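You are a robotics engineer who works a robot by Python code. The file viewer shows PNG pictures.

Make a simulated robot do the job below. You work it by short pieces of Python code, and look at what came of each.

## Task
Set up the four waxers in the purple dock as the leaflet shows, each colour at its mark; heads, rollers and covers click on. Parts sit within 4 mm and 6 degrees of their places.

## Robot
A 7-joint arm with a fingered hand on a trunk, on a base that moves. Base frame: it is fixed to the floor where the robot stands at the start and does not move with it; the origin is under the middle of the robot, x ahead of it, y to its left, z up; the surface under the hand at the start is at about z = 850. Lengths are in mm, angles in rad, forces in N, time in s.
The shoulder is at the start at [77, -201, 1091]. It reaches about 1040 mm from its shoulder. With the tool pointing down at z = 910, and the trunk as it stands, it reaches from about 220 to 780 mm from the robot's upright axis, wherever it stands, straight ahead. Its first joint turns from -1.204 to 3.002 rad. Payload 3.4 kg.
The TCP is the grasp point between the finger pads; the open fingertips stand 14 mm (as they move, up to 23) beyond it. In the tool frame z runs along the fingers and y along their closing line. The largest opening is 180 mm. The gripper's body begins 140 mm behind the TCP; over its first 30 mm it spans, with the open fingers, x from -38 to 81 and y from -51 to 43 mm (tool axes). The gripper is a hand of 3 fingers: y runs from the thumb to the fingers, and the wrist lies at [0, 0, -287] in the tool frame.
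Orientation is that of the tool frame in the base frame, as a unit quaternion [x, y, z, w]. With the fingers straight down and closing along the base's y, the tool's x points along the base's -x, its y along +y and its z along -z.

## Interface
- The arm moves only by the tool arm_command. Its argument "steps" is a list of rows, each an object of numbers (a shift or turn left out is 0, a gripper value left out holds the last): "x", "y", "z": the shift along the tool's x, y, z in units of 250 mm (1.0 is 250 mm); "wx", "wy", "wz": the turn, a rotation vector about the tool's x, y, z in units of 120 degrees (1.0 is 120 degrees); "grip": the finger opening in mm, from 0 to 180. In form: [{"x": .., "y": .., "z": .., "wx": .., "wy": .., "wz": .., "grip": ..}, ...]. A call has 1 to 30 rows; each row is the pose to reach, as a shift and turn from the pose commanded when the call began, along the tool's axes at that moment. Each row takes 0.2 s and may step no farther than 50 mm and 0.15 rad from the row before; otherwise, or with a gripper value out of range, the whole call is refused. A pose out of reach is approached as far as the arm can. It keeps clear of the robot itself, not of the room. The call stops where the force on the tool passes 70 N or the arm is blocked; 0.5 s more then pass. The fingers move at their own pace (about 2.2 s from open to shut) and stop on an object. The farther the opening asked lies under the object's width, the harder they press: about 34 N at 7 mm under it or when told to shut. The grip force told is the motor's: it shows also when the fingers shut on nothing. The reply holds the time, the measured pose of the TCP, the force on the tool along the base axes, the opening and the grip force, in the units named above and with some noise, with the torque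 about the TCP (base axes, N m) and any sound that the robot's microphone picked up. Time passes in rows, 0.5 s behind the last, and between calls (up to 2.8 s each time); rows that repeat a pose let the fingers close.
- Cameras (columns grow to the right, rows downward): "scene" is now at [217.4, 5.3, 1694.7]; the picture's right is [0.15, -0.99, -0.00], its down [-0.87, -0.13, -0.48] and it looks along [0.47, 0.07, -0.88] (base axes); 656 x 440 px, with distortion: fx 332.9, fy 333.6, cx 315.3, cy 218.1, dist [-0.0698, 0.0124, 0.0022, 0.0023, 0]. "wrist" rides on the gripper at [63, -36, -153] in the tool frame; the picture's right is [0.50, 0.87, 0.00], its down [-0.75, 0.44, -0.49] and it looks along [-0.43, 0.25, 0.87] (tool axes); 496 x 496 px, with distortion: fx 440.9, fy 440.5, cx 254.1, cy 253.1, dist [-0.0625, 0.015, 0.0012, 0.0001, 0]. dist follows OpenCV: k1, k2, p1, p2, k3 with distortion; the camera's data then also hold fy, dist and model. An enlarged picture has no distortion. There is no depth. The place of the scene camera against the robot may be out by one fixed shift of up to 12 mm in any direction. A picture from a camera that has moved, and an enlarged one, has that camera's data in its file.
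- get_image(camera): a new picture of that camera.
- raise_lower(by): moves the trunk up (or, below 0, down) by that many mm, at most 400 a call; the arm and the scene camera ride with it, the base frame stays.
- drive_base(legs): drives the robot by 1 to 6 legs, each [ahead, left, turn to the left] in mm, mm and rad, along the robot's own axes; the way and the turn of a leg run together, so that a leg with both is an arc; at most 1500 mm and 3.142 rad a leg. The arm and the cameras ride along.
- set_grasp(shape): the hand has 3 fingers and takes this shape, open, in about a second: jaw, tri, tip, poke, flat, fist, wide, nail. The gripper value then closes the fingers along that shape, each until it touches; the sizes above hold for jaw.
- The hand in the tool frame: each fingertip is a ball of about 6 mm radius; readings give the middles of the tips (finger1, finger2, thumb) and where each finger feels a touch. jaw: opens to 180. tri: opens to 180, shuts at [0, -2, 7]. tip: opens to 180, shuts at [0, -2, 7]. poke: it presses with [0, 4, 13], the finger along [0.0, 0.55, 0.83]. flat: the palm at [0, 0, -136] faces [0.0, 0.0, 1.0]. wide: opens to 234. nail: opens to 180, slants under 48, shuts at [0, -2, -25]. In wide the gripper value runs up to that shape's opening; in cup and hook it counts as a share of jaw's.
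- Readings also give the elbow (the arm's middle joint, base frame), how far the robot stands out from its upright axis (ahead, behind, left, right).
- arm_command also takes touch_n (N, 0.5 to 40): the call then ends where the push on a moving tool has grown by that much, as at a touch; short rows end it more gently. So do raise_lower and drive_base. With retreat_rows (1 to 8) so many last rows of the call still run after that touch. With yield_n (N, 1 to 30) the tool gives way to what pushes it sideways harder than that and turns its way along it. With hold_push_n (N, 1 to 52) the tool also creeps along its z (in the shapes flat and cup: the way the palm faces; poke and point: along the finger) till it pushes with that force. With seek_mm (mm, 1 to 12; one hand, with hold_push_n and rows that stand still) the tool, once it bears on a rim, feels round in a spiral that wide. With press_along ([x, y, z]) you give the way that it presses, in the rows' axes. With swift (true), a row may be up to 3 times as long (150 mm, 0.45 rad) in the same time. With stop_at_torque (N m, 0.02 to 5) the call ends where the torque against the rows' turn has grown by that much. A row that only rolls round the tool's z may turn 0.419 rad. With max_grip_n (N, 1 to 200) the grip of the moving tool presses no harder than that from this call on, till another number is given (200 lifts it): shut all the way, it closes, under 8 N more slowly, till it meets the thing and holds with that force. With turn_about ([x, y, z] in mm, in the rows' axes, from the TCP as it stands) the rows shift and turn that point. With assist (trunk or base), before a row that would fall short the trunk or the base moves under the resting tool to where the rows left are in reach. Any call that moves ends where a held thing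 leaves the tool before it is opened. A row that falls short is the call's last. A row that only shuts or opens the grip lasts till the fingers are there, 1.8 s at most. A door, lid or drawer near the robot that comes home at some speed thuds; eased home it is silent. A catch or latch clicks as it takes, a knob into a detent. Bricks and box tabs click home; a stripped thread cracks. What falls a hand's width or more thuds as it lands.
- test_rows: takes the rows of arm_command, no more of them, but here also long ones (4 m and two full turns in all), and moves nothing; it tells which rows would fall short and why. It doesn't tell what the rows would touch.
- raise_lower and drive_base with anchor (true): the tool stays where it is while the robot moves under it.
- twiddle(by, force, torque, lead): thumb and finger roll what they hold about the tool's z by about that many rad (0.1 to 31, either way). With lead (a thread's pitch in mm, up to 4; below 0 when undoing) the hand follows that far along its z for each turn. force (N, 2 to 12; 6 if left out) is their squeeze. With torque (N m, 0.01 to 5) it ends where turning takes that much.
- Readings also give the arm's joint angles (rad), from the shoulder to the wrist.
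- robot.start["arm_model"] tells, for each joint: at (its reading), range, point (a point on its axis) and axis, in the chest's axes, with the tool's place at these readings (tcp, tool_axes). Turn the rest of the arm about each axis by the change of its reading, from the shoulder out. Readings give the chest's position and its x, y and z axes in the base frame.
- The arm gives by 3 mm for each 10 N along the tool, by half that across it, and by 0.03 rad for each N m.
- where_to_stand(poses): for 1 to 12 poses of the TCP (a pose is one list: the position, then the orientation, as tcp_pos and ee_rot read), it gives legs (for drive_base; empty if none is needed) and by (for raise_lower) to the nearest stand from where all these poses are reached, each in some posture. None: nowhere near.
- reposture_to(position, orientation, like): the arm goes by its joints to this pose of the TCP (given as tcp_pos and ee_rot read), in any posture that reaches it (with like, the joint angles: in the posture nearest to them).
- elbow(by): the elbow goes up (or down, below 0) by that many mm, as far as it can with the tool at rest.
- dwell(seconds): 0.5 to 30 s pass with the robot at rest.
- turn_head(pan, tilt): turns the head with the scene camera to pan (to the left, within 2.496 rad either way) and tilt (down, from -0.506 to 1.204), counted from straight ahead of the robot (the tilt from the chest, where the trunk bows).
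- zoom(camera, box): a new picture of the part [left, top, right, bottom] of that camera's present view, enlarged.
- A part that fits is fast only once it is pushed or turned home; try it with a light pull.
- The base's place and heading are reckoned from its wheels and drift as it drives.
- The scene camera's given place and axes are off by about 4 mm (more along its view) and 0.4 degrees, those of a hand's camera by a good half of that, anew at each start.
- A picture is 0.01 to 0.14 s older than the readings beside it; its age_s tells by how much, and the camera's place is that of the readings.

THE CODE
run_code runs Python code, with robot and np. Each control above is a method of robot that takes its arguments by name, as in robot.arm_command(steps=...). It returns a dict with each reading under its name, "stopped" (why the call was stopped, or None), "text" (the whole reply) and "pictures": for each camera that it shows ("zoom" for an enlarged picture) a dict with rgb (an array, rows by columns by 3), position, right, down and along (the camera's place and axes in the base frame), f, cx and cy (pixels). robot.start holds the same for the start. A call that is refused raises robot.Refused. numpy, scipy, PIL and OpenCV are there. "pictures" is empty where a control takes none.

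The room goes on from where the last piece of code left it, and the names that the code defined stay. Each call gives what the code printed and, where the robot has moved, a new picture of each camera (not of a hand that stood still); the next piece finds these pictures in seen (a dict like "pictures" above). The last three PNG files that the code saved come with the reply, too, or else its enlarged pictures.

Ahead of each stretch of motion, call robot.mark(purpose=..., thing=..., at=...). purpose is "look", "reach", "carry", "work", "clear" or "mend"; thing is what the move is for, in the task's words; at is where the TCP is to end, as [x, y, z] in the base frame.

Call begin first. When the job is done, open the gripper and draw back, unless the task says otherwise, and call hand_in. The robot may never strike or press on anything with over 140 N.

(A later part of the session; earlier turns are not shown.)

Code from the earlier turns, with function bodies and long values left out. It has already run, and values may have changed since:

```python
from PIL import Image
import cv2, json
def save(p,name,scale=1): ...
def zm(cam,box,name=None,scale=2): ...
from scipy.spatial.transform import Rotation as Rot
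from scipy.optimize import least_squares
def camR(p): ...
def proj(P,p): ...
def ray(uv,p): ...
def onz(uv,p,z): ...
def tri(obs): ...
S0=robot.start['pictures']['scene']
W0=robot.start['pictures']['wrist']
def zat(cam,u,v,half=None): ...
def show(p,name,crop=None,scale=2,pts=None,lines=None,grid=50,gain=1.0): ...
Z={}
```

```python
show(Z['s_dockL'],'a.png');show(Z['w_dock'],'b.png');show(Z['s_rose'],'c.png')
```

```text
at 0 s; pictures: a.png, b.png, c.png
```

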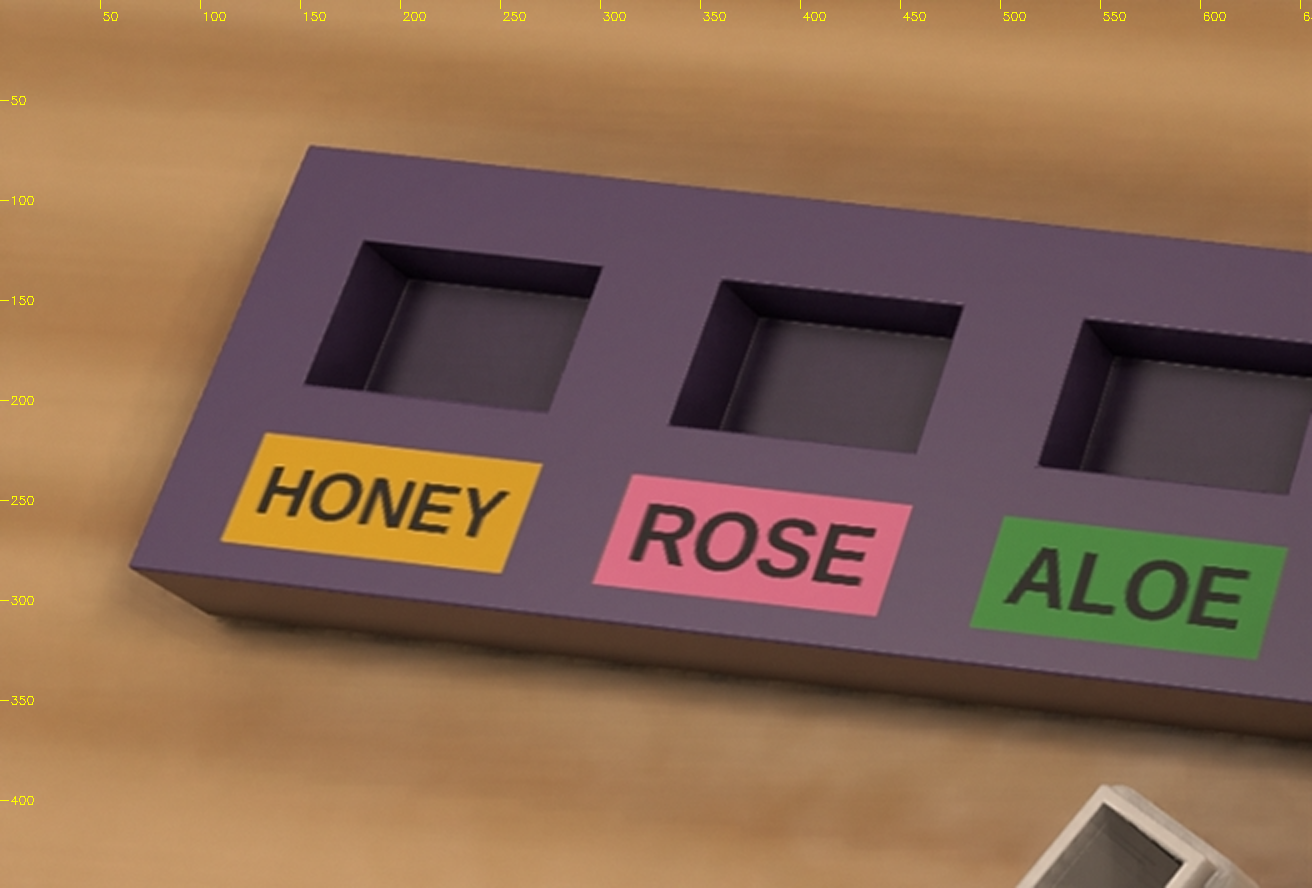

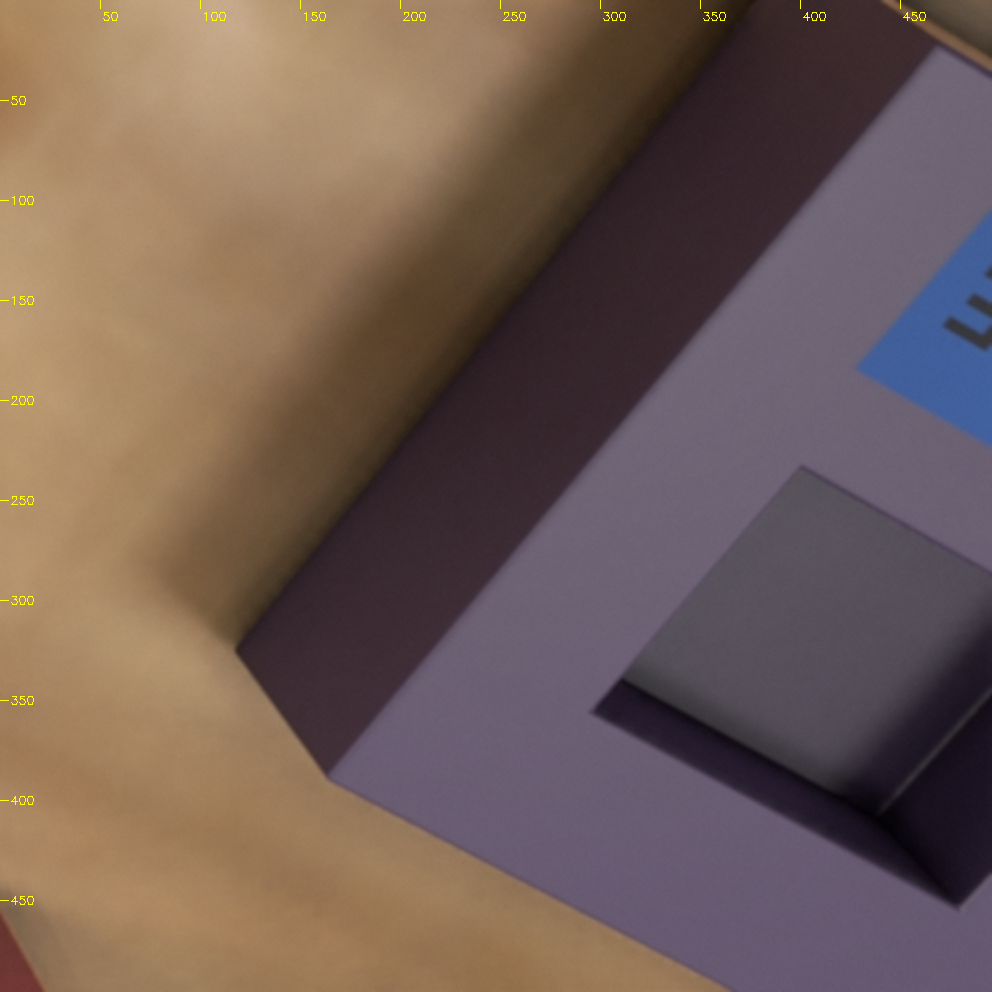

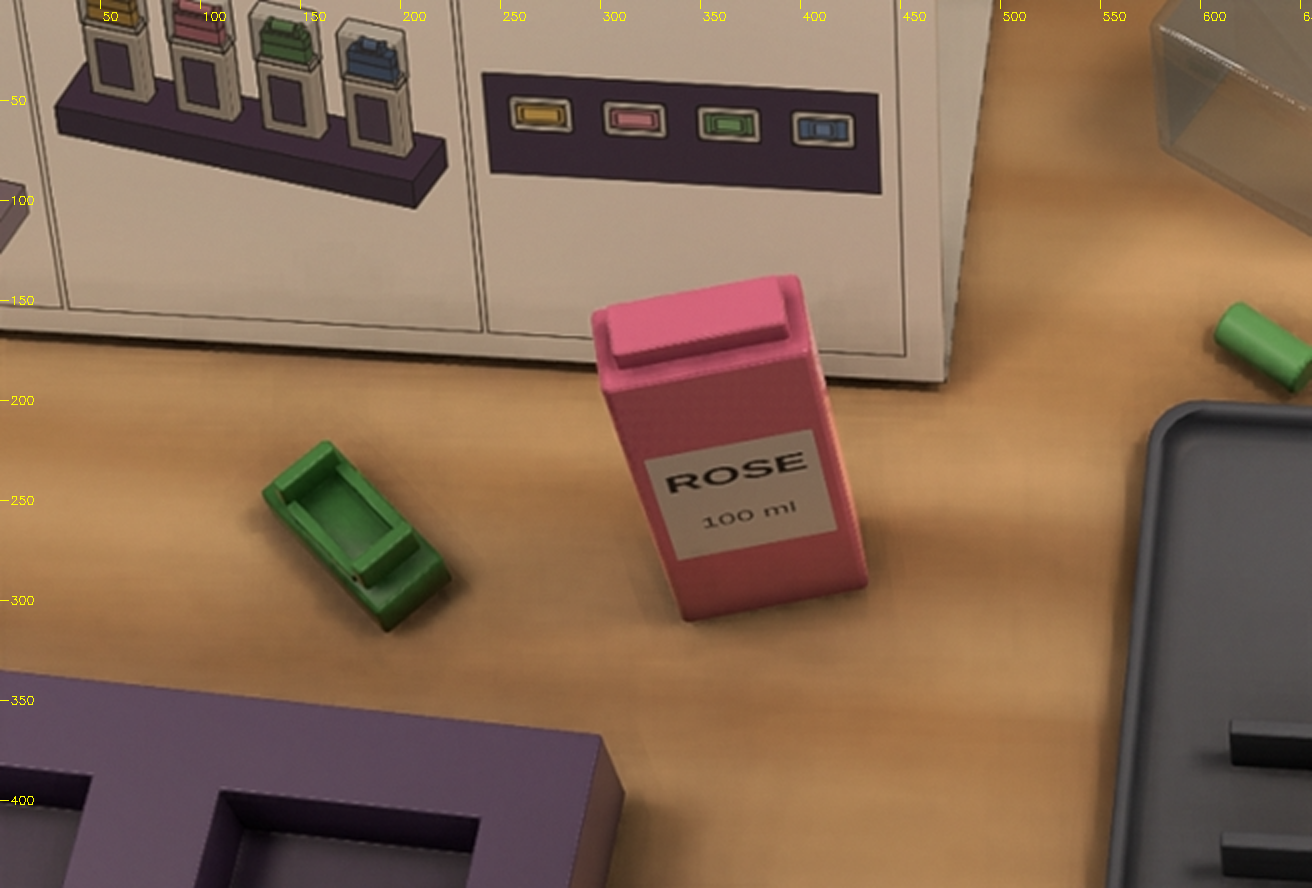

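```python
show(Z['w_rose'],'a.png');show(Z['s_far'],'b.png');show(Z['s_H3'],'c.png')
```

```text
at 0 s; pictures: a.png, b.png, c.png
```

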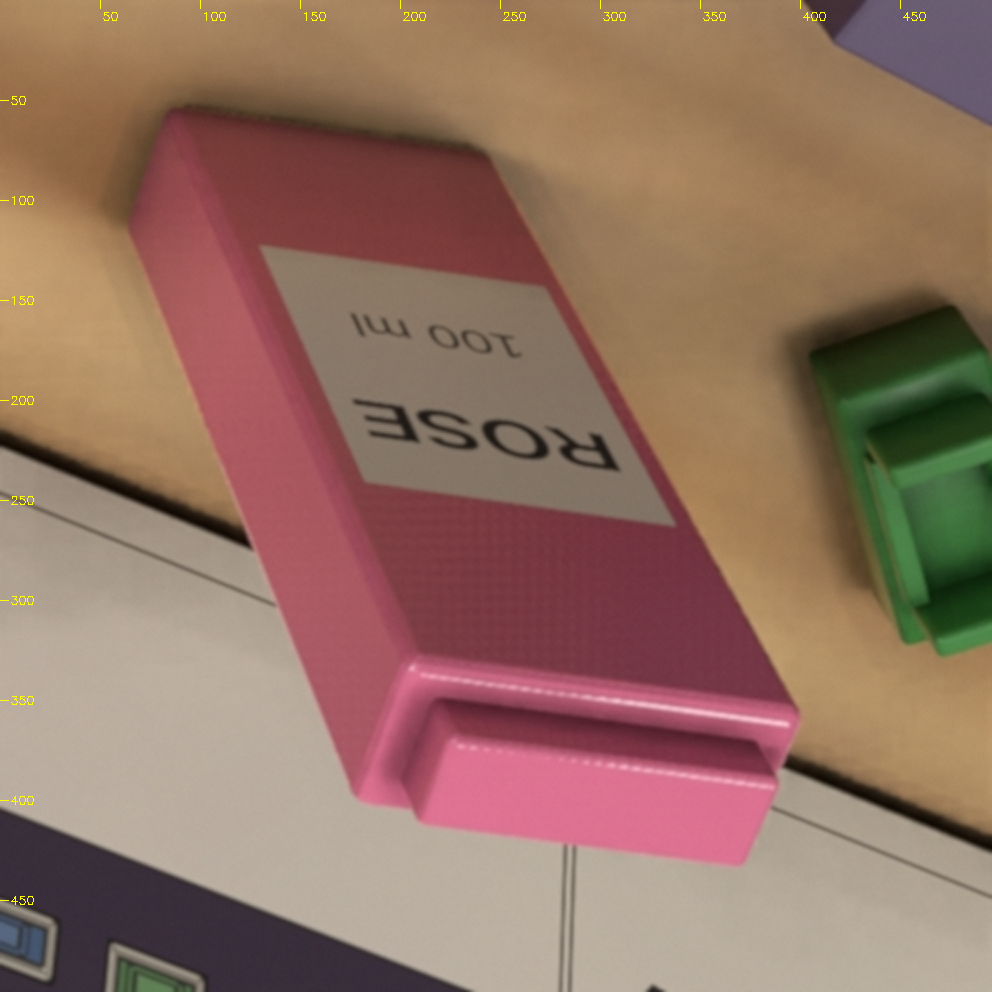

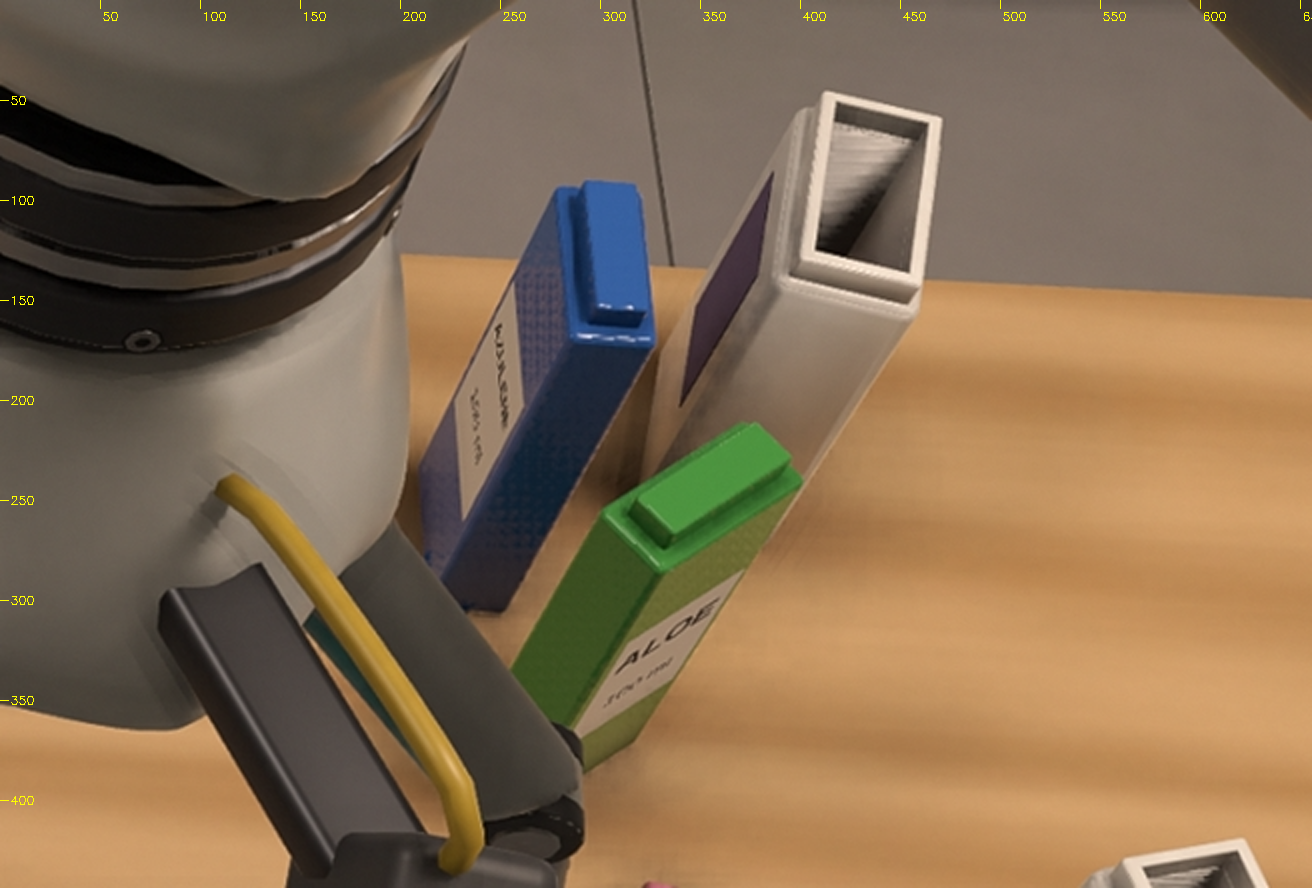

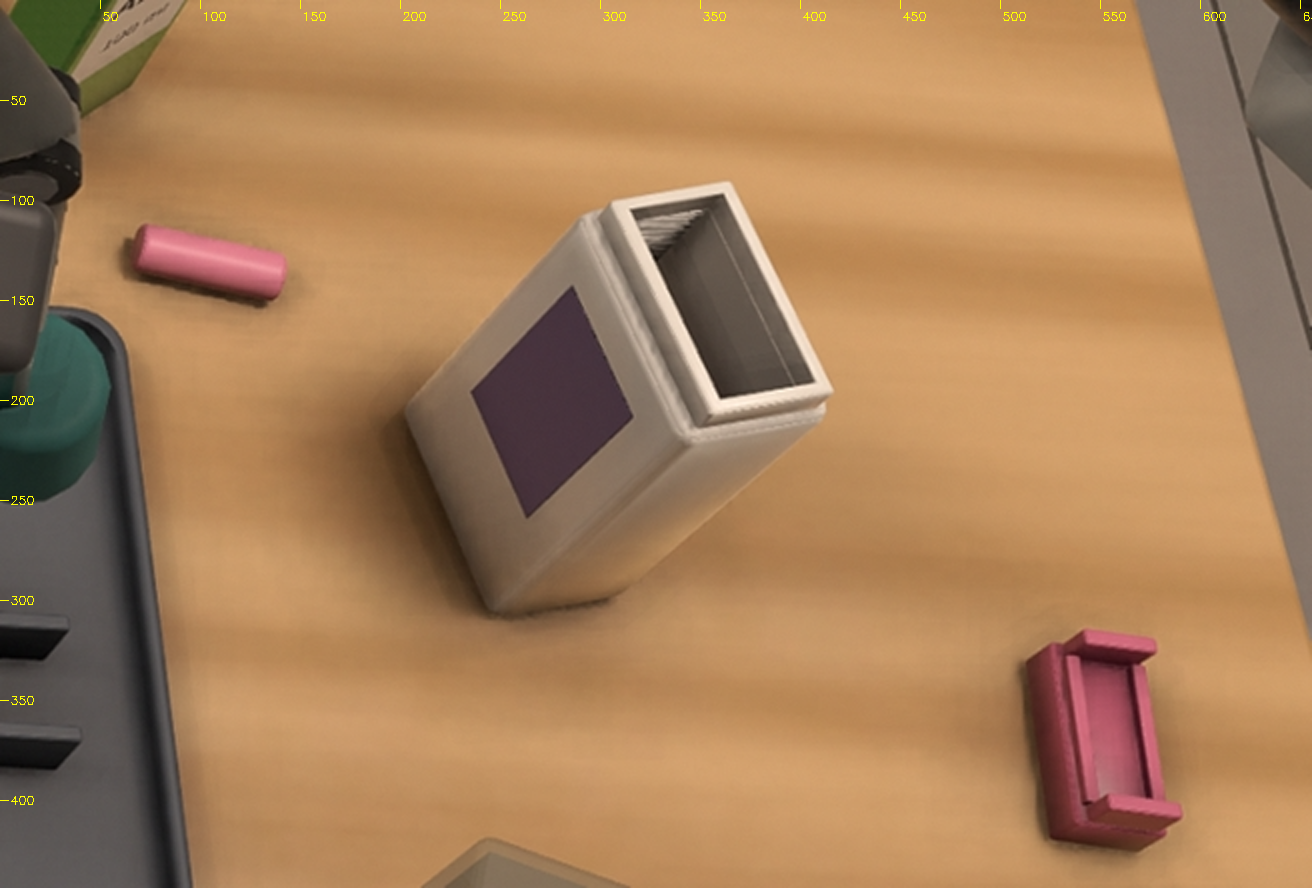

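```python
show(Z['s_H1'],'a.png');show(Z['w_honey'],'b.png');show(Z['s_covR'],'c.png')
```

```text
at 0 s; pictures: a.png, b.png, c.png
```

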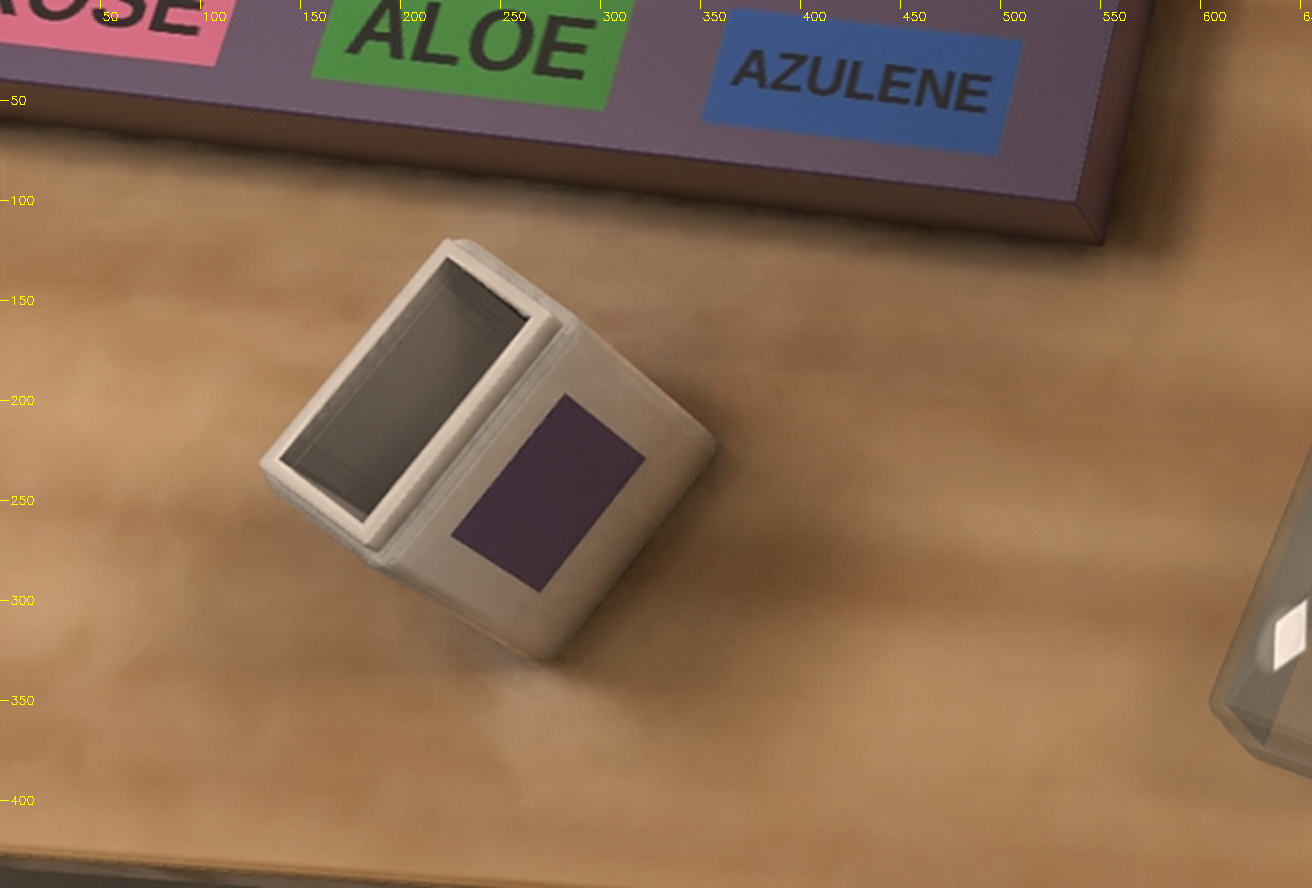

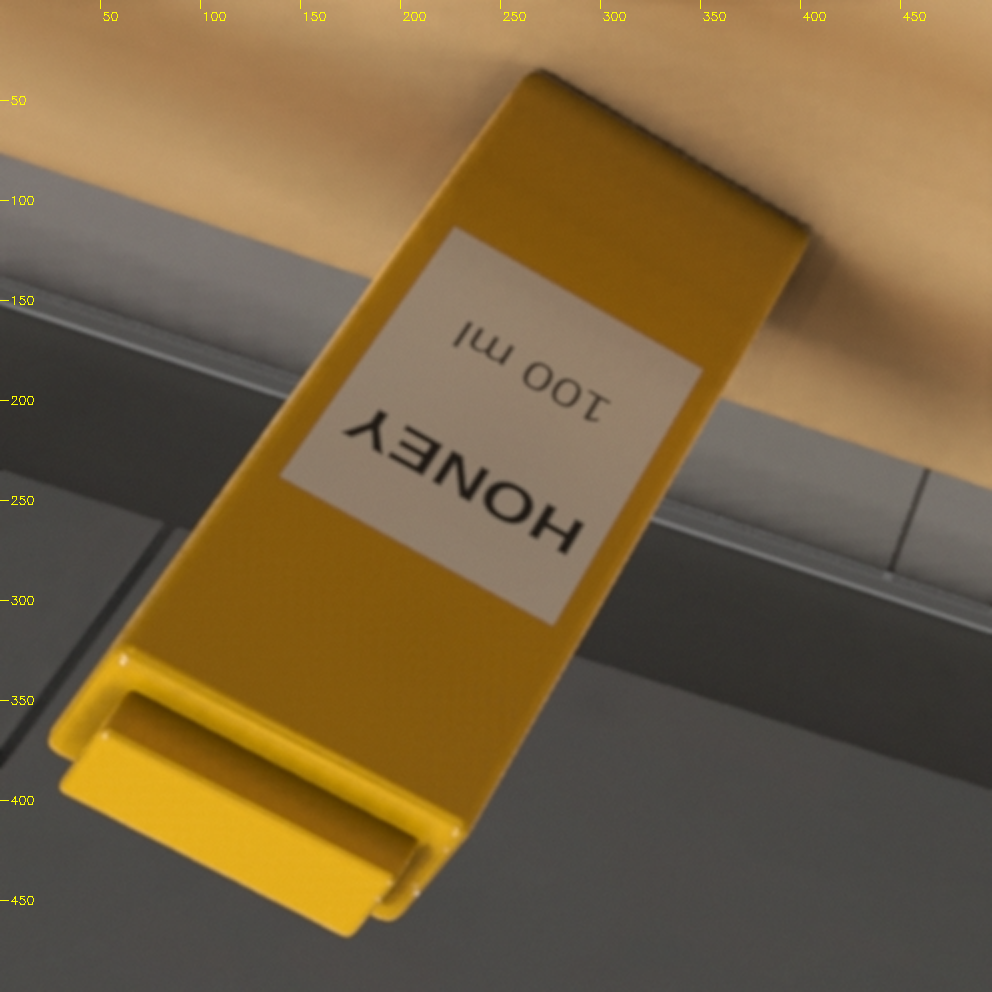

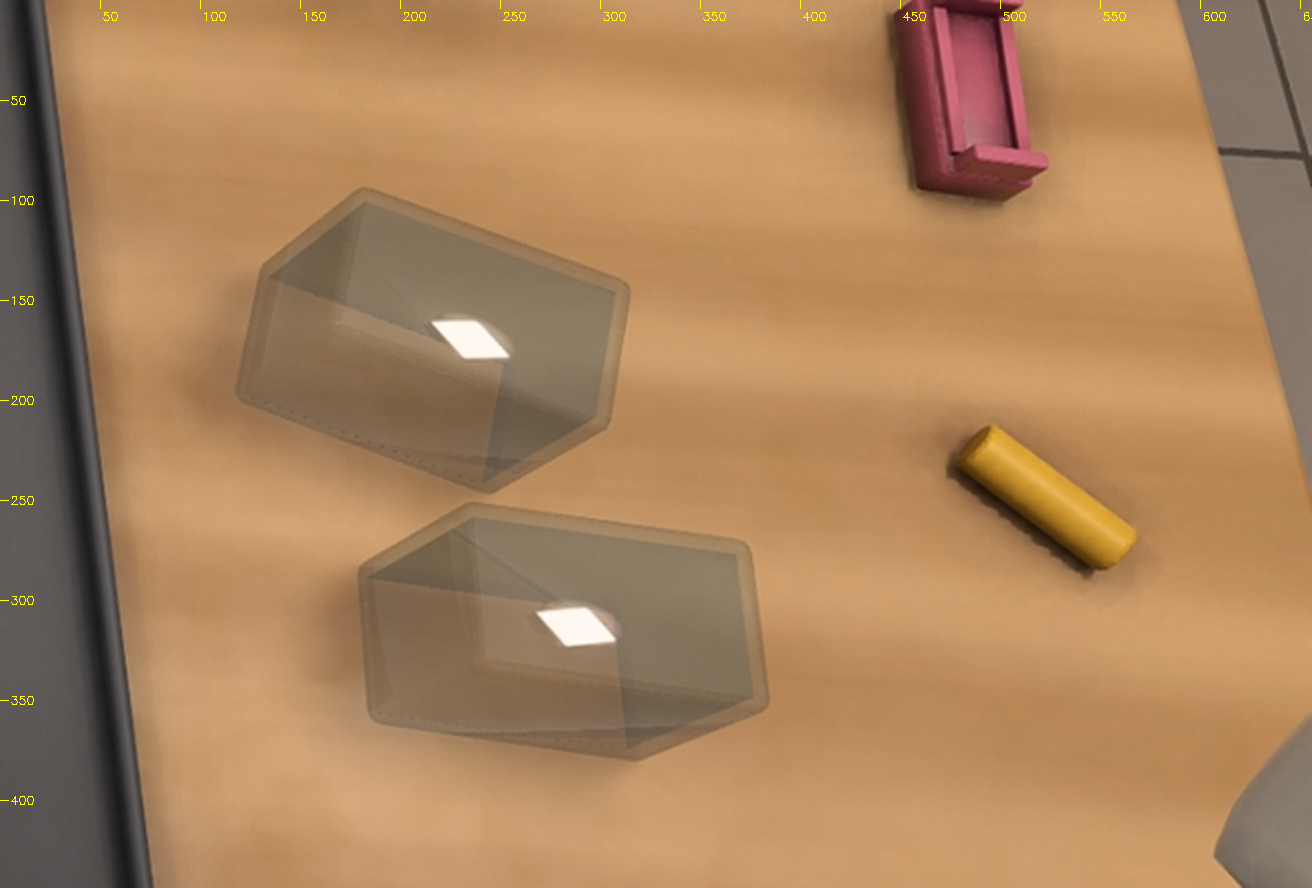

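```python
def d2(q,s=2,o=(0,0)): return (np.asarray(q,float)+0.5)/s-0.5+np.asarray(o)
M=[('winTL','s_H2',(596,482),'w_H2',(706,376)),('winTR','s_H2',(757,449),'w_H2',(333,309)),('winBR','s_H2',(721,533),'w_H2',(372,221)),('winBL','s_H2',(569,565),'w_H2',(699,280)),
('rimFL','s_H2',(537,317),'w_H2',(730,775)),('rimFR','s_H2',(765,271),'w_H2',(193,685)),('rimNR','s_H2',(797,375),'w_H2',(221,418)),('rimNL','s_H2',(566,422),'w_H2',(776,515)),
('labTL','s_rose',(645,459),'w_rose',(676,526)),('labTR','s_rose',(811,430),'w_rose',(365,482)),('labBR','s_rose',(837,529),'w_rose',(260,245)),('labBL','s_rose',(678,560),'w_rose',(546,287)),
('dFRt','s_dockR',(1111,249),'w_dock',(328,777)),('dFRb','s_dockR',(1136,305),'w_dock',(234,651)),('dNRt','s_dockR',(1014,706),'w_dock',(937,44)),
('p4FR','s_dockR',(993,330),'w_dock',(591,712)),('p4FL','s_dockR',(738,303),'w_dock',(958,909)),('p4NR','s_dockR',(960,487),'w_dock',(801,465)),('azFR','s_dockR',(962,542),'w_dock',(856,368))]
for n,a,qa,b,qb in M:
    X,res=tri([(d2(qa),Z[a]),(d2(qb),Z[b])]); print(n,X,np.round(res,2))
```

```text
winTL [460.   -49.86 966.57] [2.48 2.48]
winTR [470.27 -78.59 967.95] [2.8 2.8]
winBR [470.27 -78.74 915.1 ] [3.01 3.01]
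winBL [460.13 -50.05 912.72] [2.66 2.66]
rimFL [481.33 -34.99 991.66] [2.08 2.08]
rimFR [495.06 -75.   995.41] [2.49 2.49]
rimNR [477.88 -82.41 989.65] [2.72 2.72]
rimNL [463.07 -41.91 988.97] [2.36 2.36]
labTL [560.08 196.36 955.51] [0.39 0.39]
labTR [571.64 163.8  955.95] [0.6 0.6]
labBR [571.25 163.32 909.26] [0.62 0.62]
labBL [559.6  196.16 908.11] [0.74 0.74]
dFRt [518.   203.66 907.34] [0.89 0.89]
dFRb [517.82 203.01 876.23] [1.16 1.16]
dNRt [418.91 201.52 904.2 ] [1.72 1.72]
p4FR [496.82 224.78 905.9 ] [1.04 1.04]
p4FL [495.1  280.67 905.27] [1.07 1.07]
p4NR [461.96 223.3  905.67] [1.28 1.28]
azFR [450.35 219.89 905.96] [1.35 1.35]
at 0 s; pictures: none, as the robot has not moved
```

```python
import time
Z['w_thumb']=zat('wrist',250,430,66); show(Z['w_thumb'],'a.png')
Z['s_hand']=robot.zoom(camera='scene',box=[300,140,480,300])['pictures']['zoom']; show(Z['s_hand'],'b.png')
for n,uv,z in [('dockFL',(130,240),880),('dockNL',(117,275),880),('dockFR',(259,255),880),('dockNR',(252,293),880),('H1',(196,308),960),('H2',(362,273),965),('H3',(488,234),960),('H4',(457,168),960),('rose',(265,221),975),('blue',(436,174),975),('green',(445,194),975),('hg',(237,237),860),('hy',(400,332),862),('hp',(519,270),860),('hb',(358,211),860),('rg',(312,222),856),('rb',(390,236),858),('rp',(445,230),856),('ry',(526,304),856),('c1',(314,199),880),('c2',(273,326),880),('c3',(474,292),880),('c4',(485,316),880),('tabNL',(15,331),850),('tabFL',(93,159),850),('tabFR',(513,177),850),('tabNR',(545,372),850),('leafBL',(144,218),850),('leafBR',(286,224),850)]:
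    print(n,onz(uv,S0,z)[0])
print('honey',onz((26,365),W0,975),onz((66,303),W0,850))
print(proj([[475.9-83,-42+48,1168],[475.9+83,-42+48,1168],[475.9,-42-96,1168]],S0))
print(proj([[475.9-83,-42+48,1168],[475.9+83,-42+48,1168],[475.9,-42-96,1168]],W0))
```

```text
dockFL [515.03 571.06 880.  ]
dockNL [413.88 564.98 880.  ]
dockFR [525.8  204.59 880.  ]
dockNR [423.52 199.15 880.  ]
H1 [350.71 296.43 960.  ]
H2 [484.98 -60.35 965.  ]
H3 [ 632.08 -363.48  960.  ]
H4 [ 827.37 -297.88  960.  ]
rose [579.64 187.02 975.  ]
blue [ 785.58 -233.78  975.  ]
green [ 724.66 -255.17  975.  ]
hg [576.78 282.72 860.  ]
hy [ 386.65 -173.28  862.  ]
hp [ 591.15 -488.14  860.  ]
hb [708.65 -43.17 860.  ]
rg [655.89  83.26 856.  ]
rb [ 642.95 -138.49  858.  ]
rp [ 685.56 -293.29  856.  ]
ry [ 500.89 -496.5   856.  ]
c1 [718.13  86.72 880.  ]
c2 [352.81 130.81 880.  ]
c3 [ 506.1  -352.23  880.  ]
c4 [ 448.89 -375.32  880.  ]
tabNL [233.37 798.95 850.  ]
tabFL [788.65 847.67 850.  ]
tabFR [ 911.4  -520.79  850.  ]
tabNR [ 341.7  -524.54  850.  ]
leafBL [600.24 578.82 850.  ]
leafBR [641.79 156.61 850.  ]
honey [[ 833.71 -125.82  975.  ]] [[ 841.13 -124.78  850.  ]]
[[331.85 279.11]
 [342.8  194.44]
 [420.2  244.84]]
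[[495.37  89.47]
 [257.69 386.86]
 [ 21.7   89.22]]
at 0 s; pictures: a.png, b.png
```

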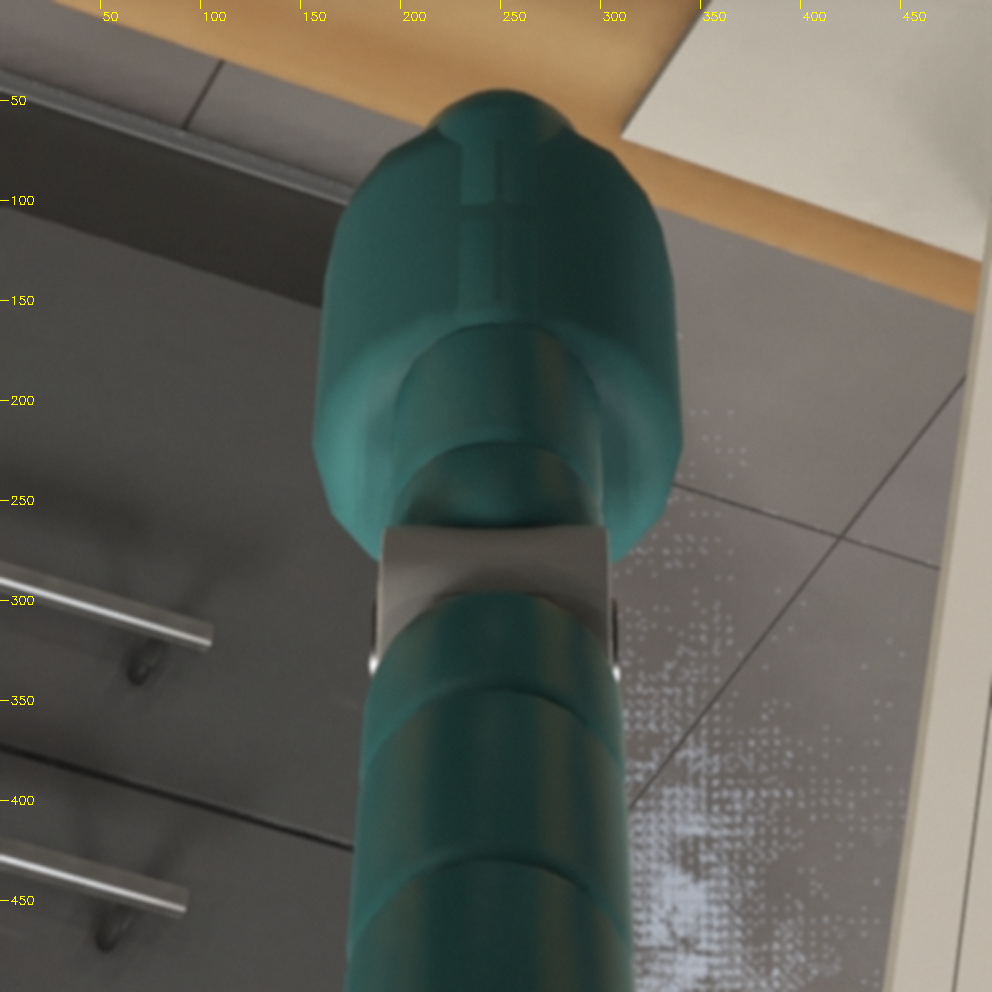

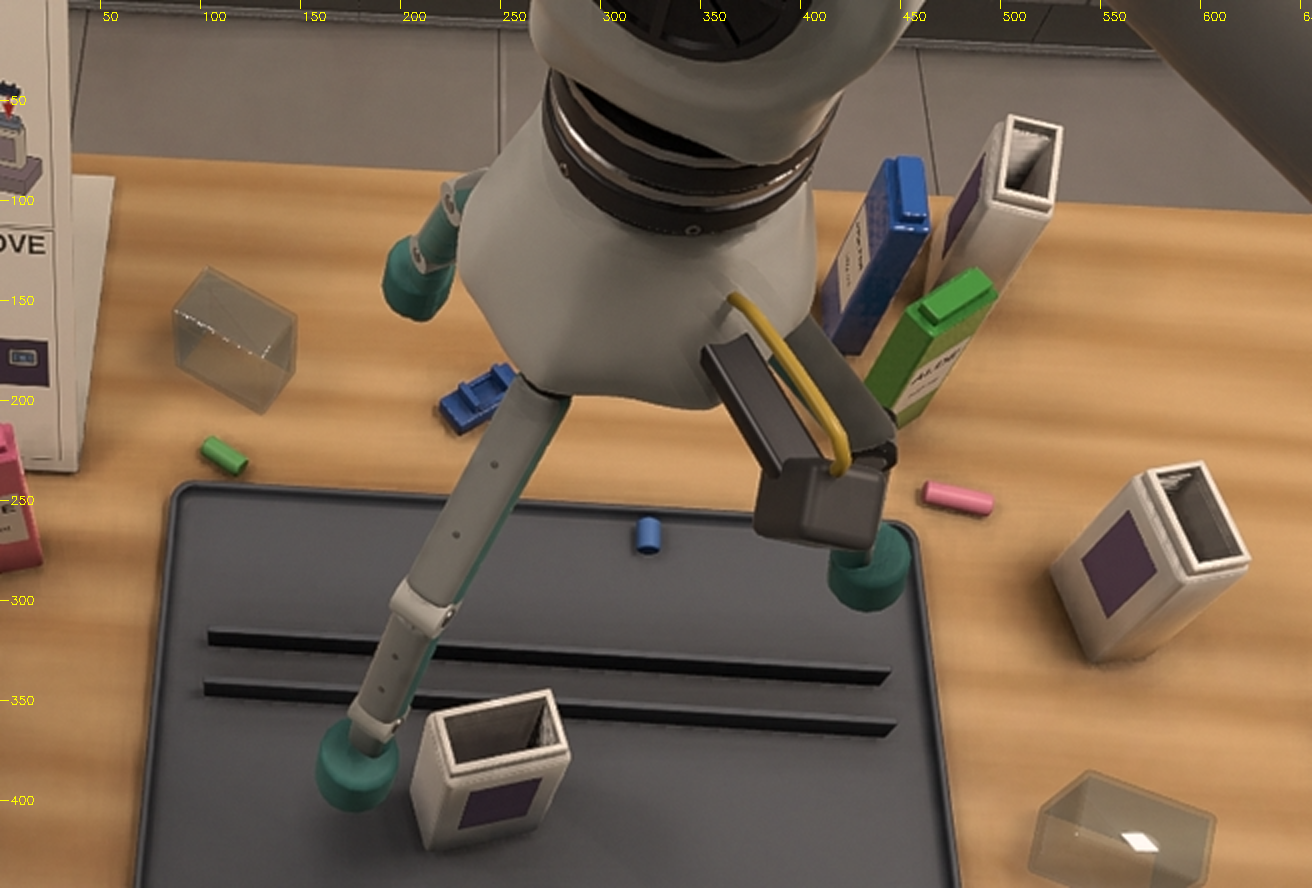

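```python
def Rz(a):
    c,s=np.cos(a),np.sin(a); return np.array([[c,-s,0],[s,c,0],[0,0,1.]])
rad=np.radians; deg=np.degrees
PAR={}; PRI={}
def par(n,v,s=None,mean=None):
    PAR[n]=float(v)
    if s is not None: PRI[n]=(float(v if mean is None else mean),s)
for c,st,sr in (('s',8,0.4),('w',2.2,0.25)):
    for a in 'xyz': par(c+'t'+a,0,st); par(c+'r'+a,0,sr)
par('zt',850,3)
for k in Z: Z[k]['cam']=k[0]; Z[k]['stand']=0
def corr(p,P=None):
    P=PAR if P is None else P
    c=p['cam']; R=camR(p)
    pos=np.asarray(p['position'])+R@np.array([P[c+'tx'],P[c+'ty'],P[c+'tz']])
    R=R@Rot.from_rotvec(rad([P[c+'rx'],P[c+'ry'],P[c+'rz']])).as_matrix()
    g=p.get('grp')
    if g is not None and 'g%s_tx'%g in P:
        pos=pos+np.array([P['g%s_t%s'%(g,a)] for a in 'xyz']); R=Rot.from_rotvec(rad([P['g%s_r%s'%(g,a)] for a in 'xyz'])).as_matrix()@R
    k=p.get('stand',0)
    if k:
        Q=Rz(rad(P['b%d_a'%k])); pos=Q@pos+np.array([P['b%d_x'%k],P['b%d_y'%k],0]); R=Q@R
    q={kk:v for kk,v in p.items()}; q.update(position=pos,right=R[:,0],down=R[:,1],along=R[:,2]); return q
# object frame: x = front normal n, y = z cross n (to the right as seen from the front), z up
def opt(P,o,l):
    return Rz(rad(P[o+'_a']))@np.asarray(l,float)+np.array([P[o+'_x'],P[o+'_y'],P['zt']+P.get(o+'_z',0)])
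def obj(o,x,y,a,z=None):
    par(o+'_x',x);par(o+'_y',y);par(o+'_a',a)
    if z is not None: par(o+'_z',z,2)
for n,v in dict(hW=54,hT=31,hH=105,hWr=50,hTr=25,hHt=112,hWi=45,hTi=20,hww=33,hz0=30,hz1=85,cW=42,cT=18,cH=118,cWn=34,cTn=11,cHt=125,clw=36,cz0=30,cz1=80,dL=360,dD=102,dH=30,dWp=58,dTp=36,dP=84,dO=-12,dB=8).items(): par(n,v,30)
obj('D',470,385,182);obj('H1',350,296,235);obj('H2',485,-60,200,3);obj('H3',632,-363,100);obj('H4',827,-298,75)
obj('Cp',580,187,200);obj('Cy',838,-125,187);obj('Cb',785,-234,85);obj('Cg',725,-255,220)
OBS=[]
def ob(key,q,fn,s=0.6,sc=2): OBS.append((key,d2(q,sc),fn,s))
def rim(o,f,r): return lambda P:opt(P,o,[f*P['hTi']/2,r*P['hWi']/2,P['hHt']])
def win(o,r,t): return lambda P:opt(P,o,[P['hT']/2,r*P['hww']/2,P['hz1'] if t else P['hz0']])
def lab(o,r,t): return lambda P:opt(P,o,[P['cT']/2,r*P['clw']/2,P['cz1'] if t else P['cz0']])
def neck(o,f,r): return lambda P:opt(P,o,[f*P['cTn']/2,r*P['cWn']/2,P['cHt']])
def cbot(o,f,r): return lambda P:opt(P,o,[f*(P['cT']/2-.4),r*(P['cW']/2-.4),0.4])
def ctop(o,f,r): return lambda P:opt(P,o,[f*(P['cT']/2-.4),r*(P['cW']/2-.4),P['cH']-.4])
def hbot(o,f,r): return lambda P:opt(P,o,[f*(P['hT']/2-1),r*(P['hW']/2-1),1])
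def hsh(o,f,r): return lambda P:opt(P,o,[f*(P['hT']/2-1),r*(P['hW']/2-1),P['hH']-1])
def hro(o,f,r): return lambda P:opt(P,o,[f*(P['hTr']/2-.3),r*(P['hWr']/2-.3),P['hHt']-.3])
def pock(i,f,r,top=1): return lambda P:opt(P,'D',[P['dO']+f*P['dTp']/2,(i-1.5)*P['dP']+r*P['dWp']/2,P['dH'] if top else P['dB']])
def dcor(f,r,top=1): return lambda P:opt(P,'D',[f*P['dD']/2,r*P['dL']/2,P['dH']*top])
def many(key,L,s=0.6):
    for q,fn in L: ob(key,q,fn,s)
many('s_H2',[((596,482),win('H2',-1,1)),((757,449),win('H2',1,1)),((721,533),win('H2',1,0)),((569,565),win('H2',-1,0)),((537,317),rim('H2',-1,-1)),((765,271),rim('H2',-1,1)),((797,375),rim('H2',1,1)),((566,422),rim('H2',1,-1))])
many('w_H2',[((706,376),win('H2',-1,1)),((333,309),win('H2',1,1)),((372,221),win('H2',1,0)),((699,280),win('H2',-1,0)),((730,775),rim('H2',-1,-1)),((193,685),rim('H2',-1,1)),((221,418),rim('H2',1,1)),((776,515),rim('H2',1,-1))])
many('s_H2',[((507,612),hbot('H2',1,-1)),((746,563),hbot('H2',1,1)),((465,478),hbot('H2',-1,-1)),((818,408),hsh('H2',1,1)),((503,318),hsh('H2',-1,-1)),((774,255),hro('H2',-1,1)),((520,305),hro('H2',-1,-1)),((812,387),hro('H2',1,1))],2)
many('w_H2',[((290,174),hbot('H2',1,1)),((797,264),hbot('H2',1,-1)),((146,716),hsh('H2',-1,1)),((773,810),hsh('H2',-1,-1)),((181,332),hsh('H2',1,1)),((837,445),hsh('H2',1,-1))],3)
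many('s_H1',[((447,257),rim('H1',-1,1)),((529,318),rim('H1',1,1)),((364,521),rim('H1',1,-1)),((279,459),rim('H1',-1,-1)),((565,393),win('H1',1,1)),((646,458),win('H1',1,0)),((539,592),win('H1',-1,0)),((451,535),win('H1',-1,1))])
many('s_H1',[((716,443),hbot('H1',1,1)),((545,659),hbot('H1',1,-1)),((260,463),hro('H1',-1,-1)),((447,239),hro('H1',-1,1))],2)
many('s_H3',[((632,209),rim('H3',1,-1)),((723,195),rim('H3',-1,-1)),((816,383),rim('H3',-1,1)),((721,399),rim('H3',1,1)),((573,286),win('H3',-1,1)),((634,416),win('H3',1,1)),((527,518),win('H3',1,0)),((471,392),win('H3',-1,0))])
many('s_H3',[((405,408),hbot('H3',1,-1)),((492,611),hbot('H3',1,1)),((731,182),hro('H3',-1,-1)),((833,392),hro('H3',-1,1)),((609,202),hro('H3',1,-1))],2)
many('s_far',[((835,104),rim('H4',1,-1)),((928,123),rim('H4',-1,-1)),((909,273),rim('H4',-1,1)),((815,250),rim('H4',1,1)),((773,171),win('H4',-1,1)),((762,268),win('H4',1,1)),((680,408),win('H4',1,0)),((693,312),win('H4',-1,0))],1)
many('s_rose',[((645,459),lab('Cp',-1,1)),((811,430),lab('Cp',1,1)),((837,529),lab('Cp',1,0)),((678,560),lab('Cp',-1,0))])
many('w_rose',[((676,526),lab('Cp',-1,1)),((365,482),lab('Cp',1,1)),((260,245),lab('Cp',1,0)),((546,287),lab('Cp',-1,0))])
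many('s_rose',[((686,621),cbot('Cp',1,-1)),((867,586),cbot('Cp',1,1)),((592,314),ctop('Cp',-1,-1)),((798,276),ctop('Cp',-1,1)),((606,307),neck('Cp',-1,-1)),((778,277),neck('Cp',-1,1)),((786,320),neck('Cp',1,1)),((614,350),neck('Cp',1,-1))],1.5)
many('w_rose',[((174,110),cbot('Cp',1,1)),((487,154),cbot('Cp',1,-1)),((129,226),cbot('Cp',-1,1)),((356,799),ctop('Cp',-1,1)),((799,714),ctop('Cp',1,-1)),((418,823),neck('Cp',-1,1)),((743,865),neck('Cp',-1,-1)),((779,780),neck('Cp',1,-1)),((452,737),neck('Cp',1,1))],1.5)
many('w_honey',[((454,226),lab('Cy',1,0)),((703,370),lab('Cy',-1,0)),((554,626),lab('Cy',-1,1)),((280,475),lab('Cy',1,1))])
many('w_honey',[((538,70),cbot('Cy',1,1)),((811,231),cbot('Cy',1,-1)),((58,789),neck('Cy',-1,1)),((349,938),neck('Cy',-1,-1)),((103,732),neck('Cy',1,1)),((395,881),neck('Cy',1,-1)),((49,745),ctop('Cy',-1,1)),((394,921),ctop('Cy',-1,-1))],1.5)
many('s_far',[((584,181),neck('Cb',1,-1)),((636,183),neck('Cb',-1,-1)),((644,310),neck('Cb',-1,1)),((593,308),neck('Cb',1,1)),((514,280),lab('Cb',-1,1)),((524,400),lab('Cb',1,1)),((464,521),lab('Cb',1,0)),((454,403),lab('Cb',-1,0)),((503,611),cbot('Cb',-1,1)),((655,341),ctop('Cb',-1,1)),((558,187),ctop('Cb',1,-1))],1.5)
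many('s_far',[((635,497),neck('Cg',-1,-1)),((754,421),neck('Cg',-1,1)),((792,458),neck('Cg',1,1)),((672,535),neck('Cg',1,-1)),((744,570),lab('Cg',1,1)),((636,640),lab('Cg',-1,1)),((672,678),lab('Cg',1,0)),((633,742),cbot('Cg',1,1)),((803,482),ctop('Cg',1,1)),((603,510),ctop('Cg',-1,-1))],1.5)
many('s_dockR',[((1111,249),dcor(-1,1)),((1136,305),dcor(-1,1,0)),((1014,706),dcor(1,1)),((1041,748),dcor(1,1,0)),((738,303),pock(3,-1,-1)),((993,330),pock(3,-1,1)),((960,487),pock(3,1,1)),((696,457),pock(3,1,-1)),((358,261),pock(2,-1,-1)),((611,289),pock(2,-1,1)),((570,443),pock(2,1,1)),((310,413),pock(2,1,-1)),((765,341),pock(3,-1,-1,0)),((393,300),pock(2,-1,-1,0))])
many('s_dockL',[((310,145),dcor(-1,-1)),((130,567),dcor(1,-1)),((213,615),dcor(1,-1,0)),((363,240),pock(0,-1,-1)),((603,266),pock(0,-1,1)),((549,413),pock(0,1,1)),((303,384),pock(0,1,-1)),((721,279),pock(1,-1,-1)),((964,305),pock(1,-1,1)),((917,454),pock(1,1,1)),((668,425),pock(1,1,-1)),((409,278),pock(0,-1,-1,0))])
many('w_dock',[((328,777),dcor(-1,1)),((234,651),dcor(-1,1,0)),((937,44),dcor(1,1)),((591,712),pock(3,-1,1)),((958,909),pock(3,-1,-1)),((801,465),pock(3,1,1)),((879,814),pock(3,-1,-1,0))])
def resid(P,obs):
    C={k:corr(Z[k],P) for k in set(o[0] for o in obs)}
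    by={}
    for i,o in enumerate(obs): by.setdefault(o[0],[]).append(i)
    out=np.zeros((len(obs),2))
    for k,ii in by.items():
        uv=proj(np.array([obs[i][2](P) for i in ii]),C[k])
        out[ii]=(uv-np.array([obs[i][1] for i in ii]))/np.array([obs[i][3] for i in ii])[:,None]
    return out
def solve(names=None,obs=None,extra=None,verbose=True):
    obs=OBS if obs is None else obs
    names=list(PAR) if names is None else names
    def f(x):
        P=dict(PAR); P.update(zip(names,x))
        r=[resid(P,obs).ravel(),[(P[n]-PRI[n][0])/PRI[n][1] for n in names if n in PRI]]
        if extra: r.append(extra(P))
        return np.concatenate(r)
    s=least_squares(f,[PAR[n] for n in names],loss='soft_l1',f_scale=2,x_scale='jac')
    PAR.update(zip(names,map(float,s.x)))
    try: sd=np.sqrt(np.diag(np.linalg.pinv(s.jac.T@s.jac)))
    except Exception: sd=np.zeros(len(names))
    r=resid(PAR,obs)
    if verbose:
        print('rms',np.sqrt((r**2).mean()).round(2),'bad',[(i,obs[i][0],r[i].round(1).tolist()) for i in range(len(obs)) if np.abs(r[i]).max()>3])
        print(' '.join('%s=%.2f(%.2f)'%(n,PAR[n],e) for n,e in zip(names,sd)))
solve()
```

```text
rms 0.81 bad [(60, 's_far', [-1.8, 3.9]), (116, 's_far', [-3.1, 0.9]), (153, 'w_dock', [-5.1, 1.6])]
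stx=-4.17(2.62) srx=-0.03(0.08) sty=-1.33(2.43) sry=-0.21(0.13) stz=-4.25(4.22) srz=-0.03(0.19) wtx=-0.31(2.14) wrx=0.04(0.06) wty=-0.49(2.12) wry=-0.10(0.12) wtz=0.76(2.06) wrz=-0.01(0.19) zt=851.08(2.93) hW=55.64(0.54) hT=33.97(0.32) hH=102.53(1.56) hWr=51.03(0.67) hTr=27.70(0.64) hHt=110.10(1.09) hWi=45.23(0.34) hTi=21.25(0.18) hww=31.88(0.25) hz0=32.95(0.86) hz1=88.84(0.99) cW=43.27(0.38) cT=19.76(0.29) cH=116.94(0.88) cWn=35.58(0.33) cTn=11.37(0.26) cHt=124.15(0.91) clw=36.17(0.27) cz0=34.03(0.36) cz1=84.16(0.64) dL=360.77(2.57) dD=103.75(0.74) dH=34.20(0.35) dWp=58.07(0.43) dTp=36.10(0.28) dP=86.42(0.62) dO=-11.87(0.13) dB=11.36(0.41) D_x=466.58(2.84) D_y=395.52(4.00) D_a=181.96(0.22) H1_x=348.38(2.64) H1_y=310.52(3.52) H1_a=245.40(0.31) H2_x=485.84(2.27) H2_y=-56.24(2.20) H2_a=200.45(0.23) H2_z=6.34(0.99) H3_x=636.14(2.98) H3_y=-358.74(3.12) H3_a=108.72(0.34) H4_x=827.65(3.90) H4_y=-295.04(3.14) H4_a=81.29(0.51) Cp_x=583.86(2.73) Cp_y=196.05(2.98) Cp_a=200.27(0.29) Cy_x=839.56(3.83) Cy_y=-128.88(2.75) Cy_a=169.52(0.35) Cb_x=790.90(3.60) Cb_y=-230.99(2.85) Cb_a=92.48(0.68) Cg_x=730.20(3.28) Cg_y=-250.89(2.80) Cg_a=221.92(0.75)
at 0 s; pictures: none, as the robot has not moved
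```

```python
def Rtool(a,tilt=None):
    # tool z down, tool y at heading a (deg)
    y=np.array([np.cos(rad(a)),np.sin(rad(a)),0]); z=np.array([0,0,-1.]); x=np.cross(y,z)
    return np.c_[x,y,z]
def pose(p,a): return [float(v) for v in p]+Rot.from_matrix(Rtool(a)).as_quat().tolist()
def wts(L):
    try:
        r=robot.where_to_stand(poses=L); return r['text']
    except robot.Refused as e: return 'refused '+str(e)
dock=[pose([474,525,965],182),pose([483,266,965],182),pose([474,525,1150],182),pose([483,266,1150],182)]
print('dock',wts(dock))
far=[pose([828,-295,955],81),pose([840,-129,975],170),pose([828,-295,1090],81)]
print('far',wts(far))
right=[pose([591,-488,870],190),pose([501,-496,870],150)]
print('right',wts(right))
print('H3',wts([pose([636,-359,955],109)]))
print('dock+H3',wts(dock+[pose([636,-359,955],109)]))
print('dock+right',wts(dock+right))
print('dock+far',wts(dock+far))
print('all',wts(dock+far+right+[pose([348,310,955],245),pose([353,130,900],245)]))
print(onz([(285,385),(360,398),(320,418)],S0,100),onz([(15,331),(545,372),(130,356),(510,385)],S0,850))
zm('scene',[220,330,430,440],'a.png',1.5)
```

```text
dock legs: [[0.0, 375.0, 0.0]]
by: 100.0
far legs: [[75.0, -300.0, 0.0], [0.0, 0.0, 1.571]]
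by: 100.0
right legs: []
by: 0.0
H3 legs: []
by: 0.0
dock+H3 legs: [[0.0, 0.0, 1.571]]
by: 100.0
dock+right legs: [[0.0, 0.0, 1.571]]
by: 100.0
dock+far legs: [[0.0, 0.0, 1.571]]
by: 200.0
all legs: [[0.0, -75.0, 0.0], [0.0, 0.0, 1.571]]
by: 200.0
[[ 244.04  149.21  100.  ]
 [ 241.4  -177.29  100.  ]
 [ 141.48  -18.68  100.  ]] [[ 233.37  798.95  850.  ]
 [ 341.7  -524.54  850.  ]
 [ 231.51  466.95  850.  ]
 [ 302.67 -436.34  850.  ]]
at 0 s; pictures: scene, wrist, a.png
```

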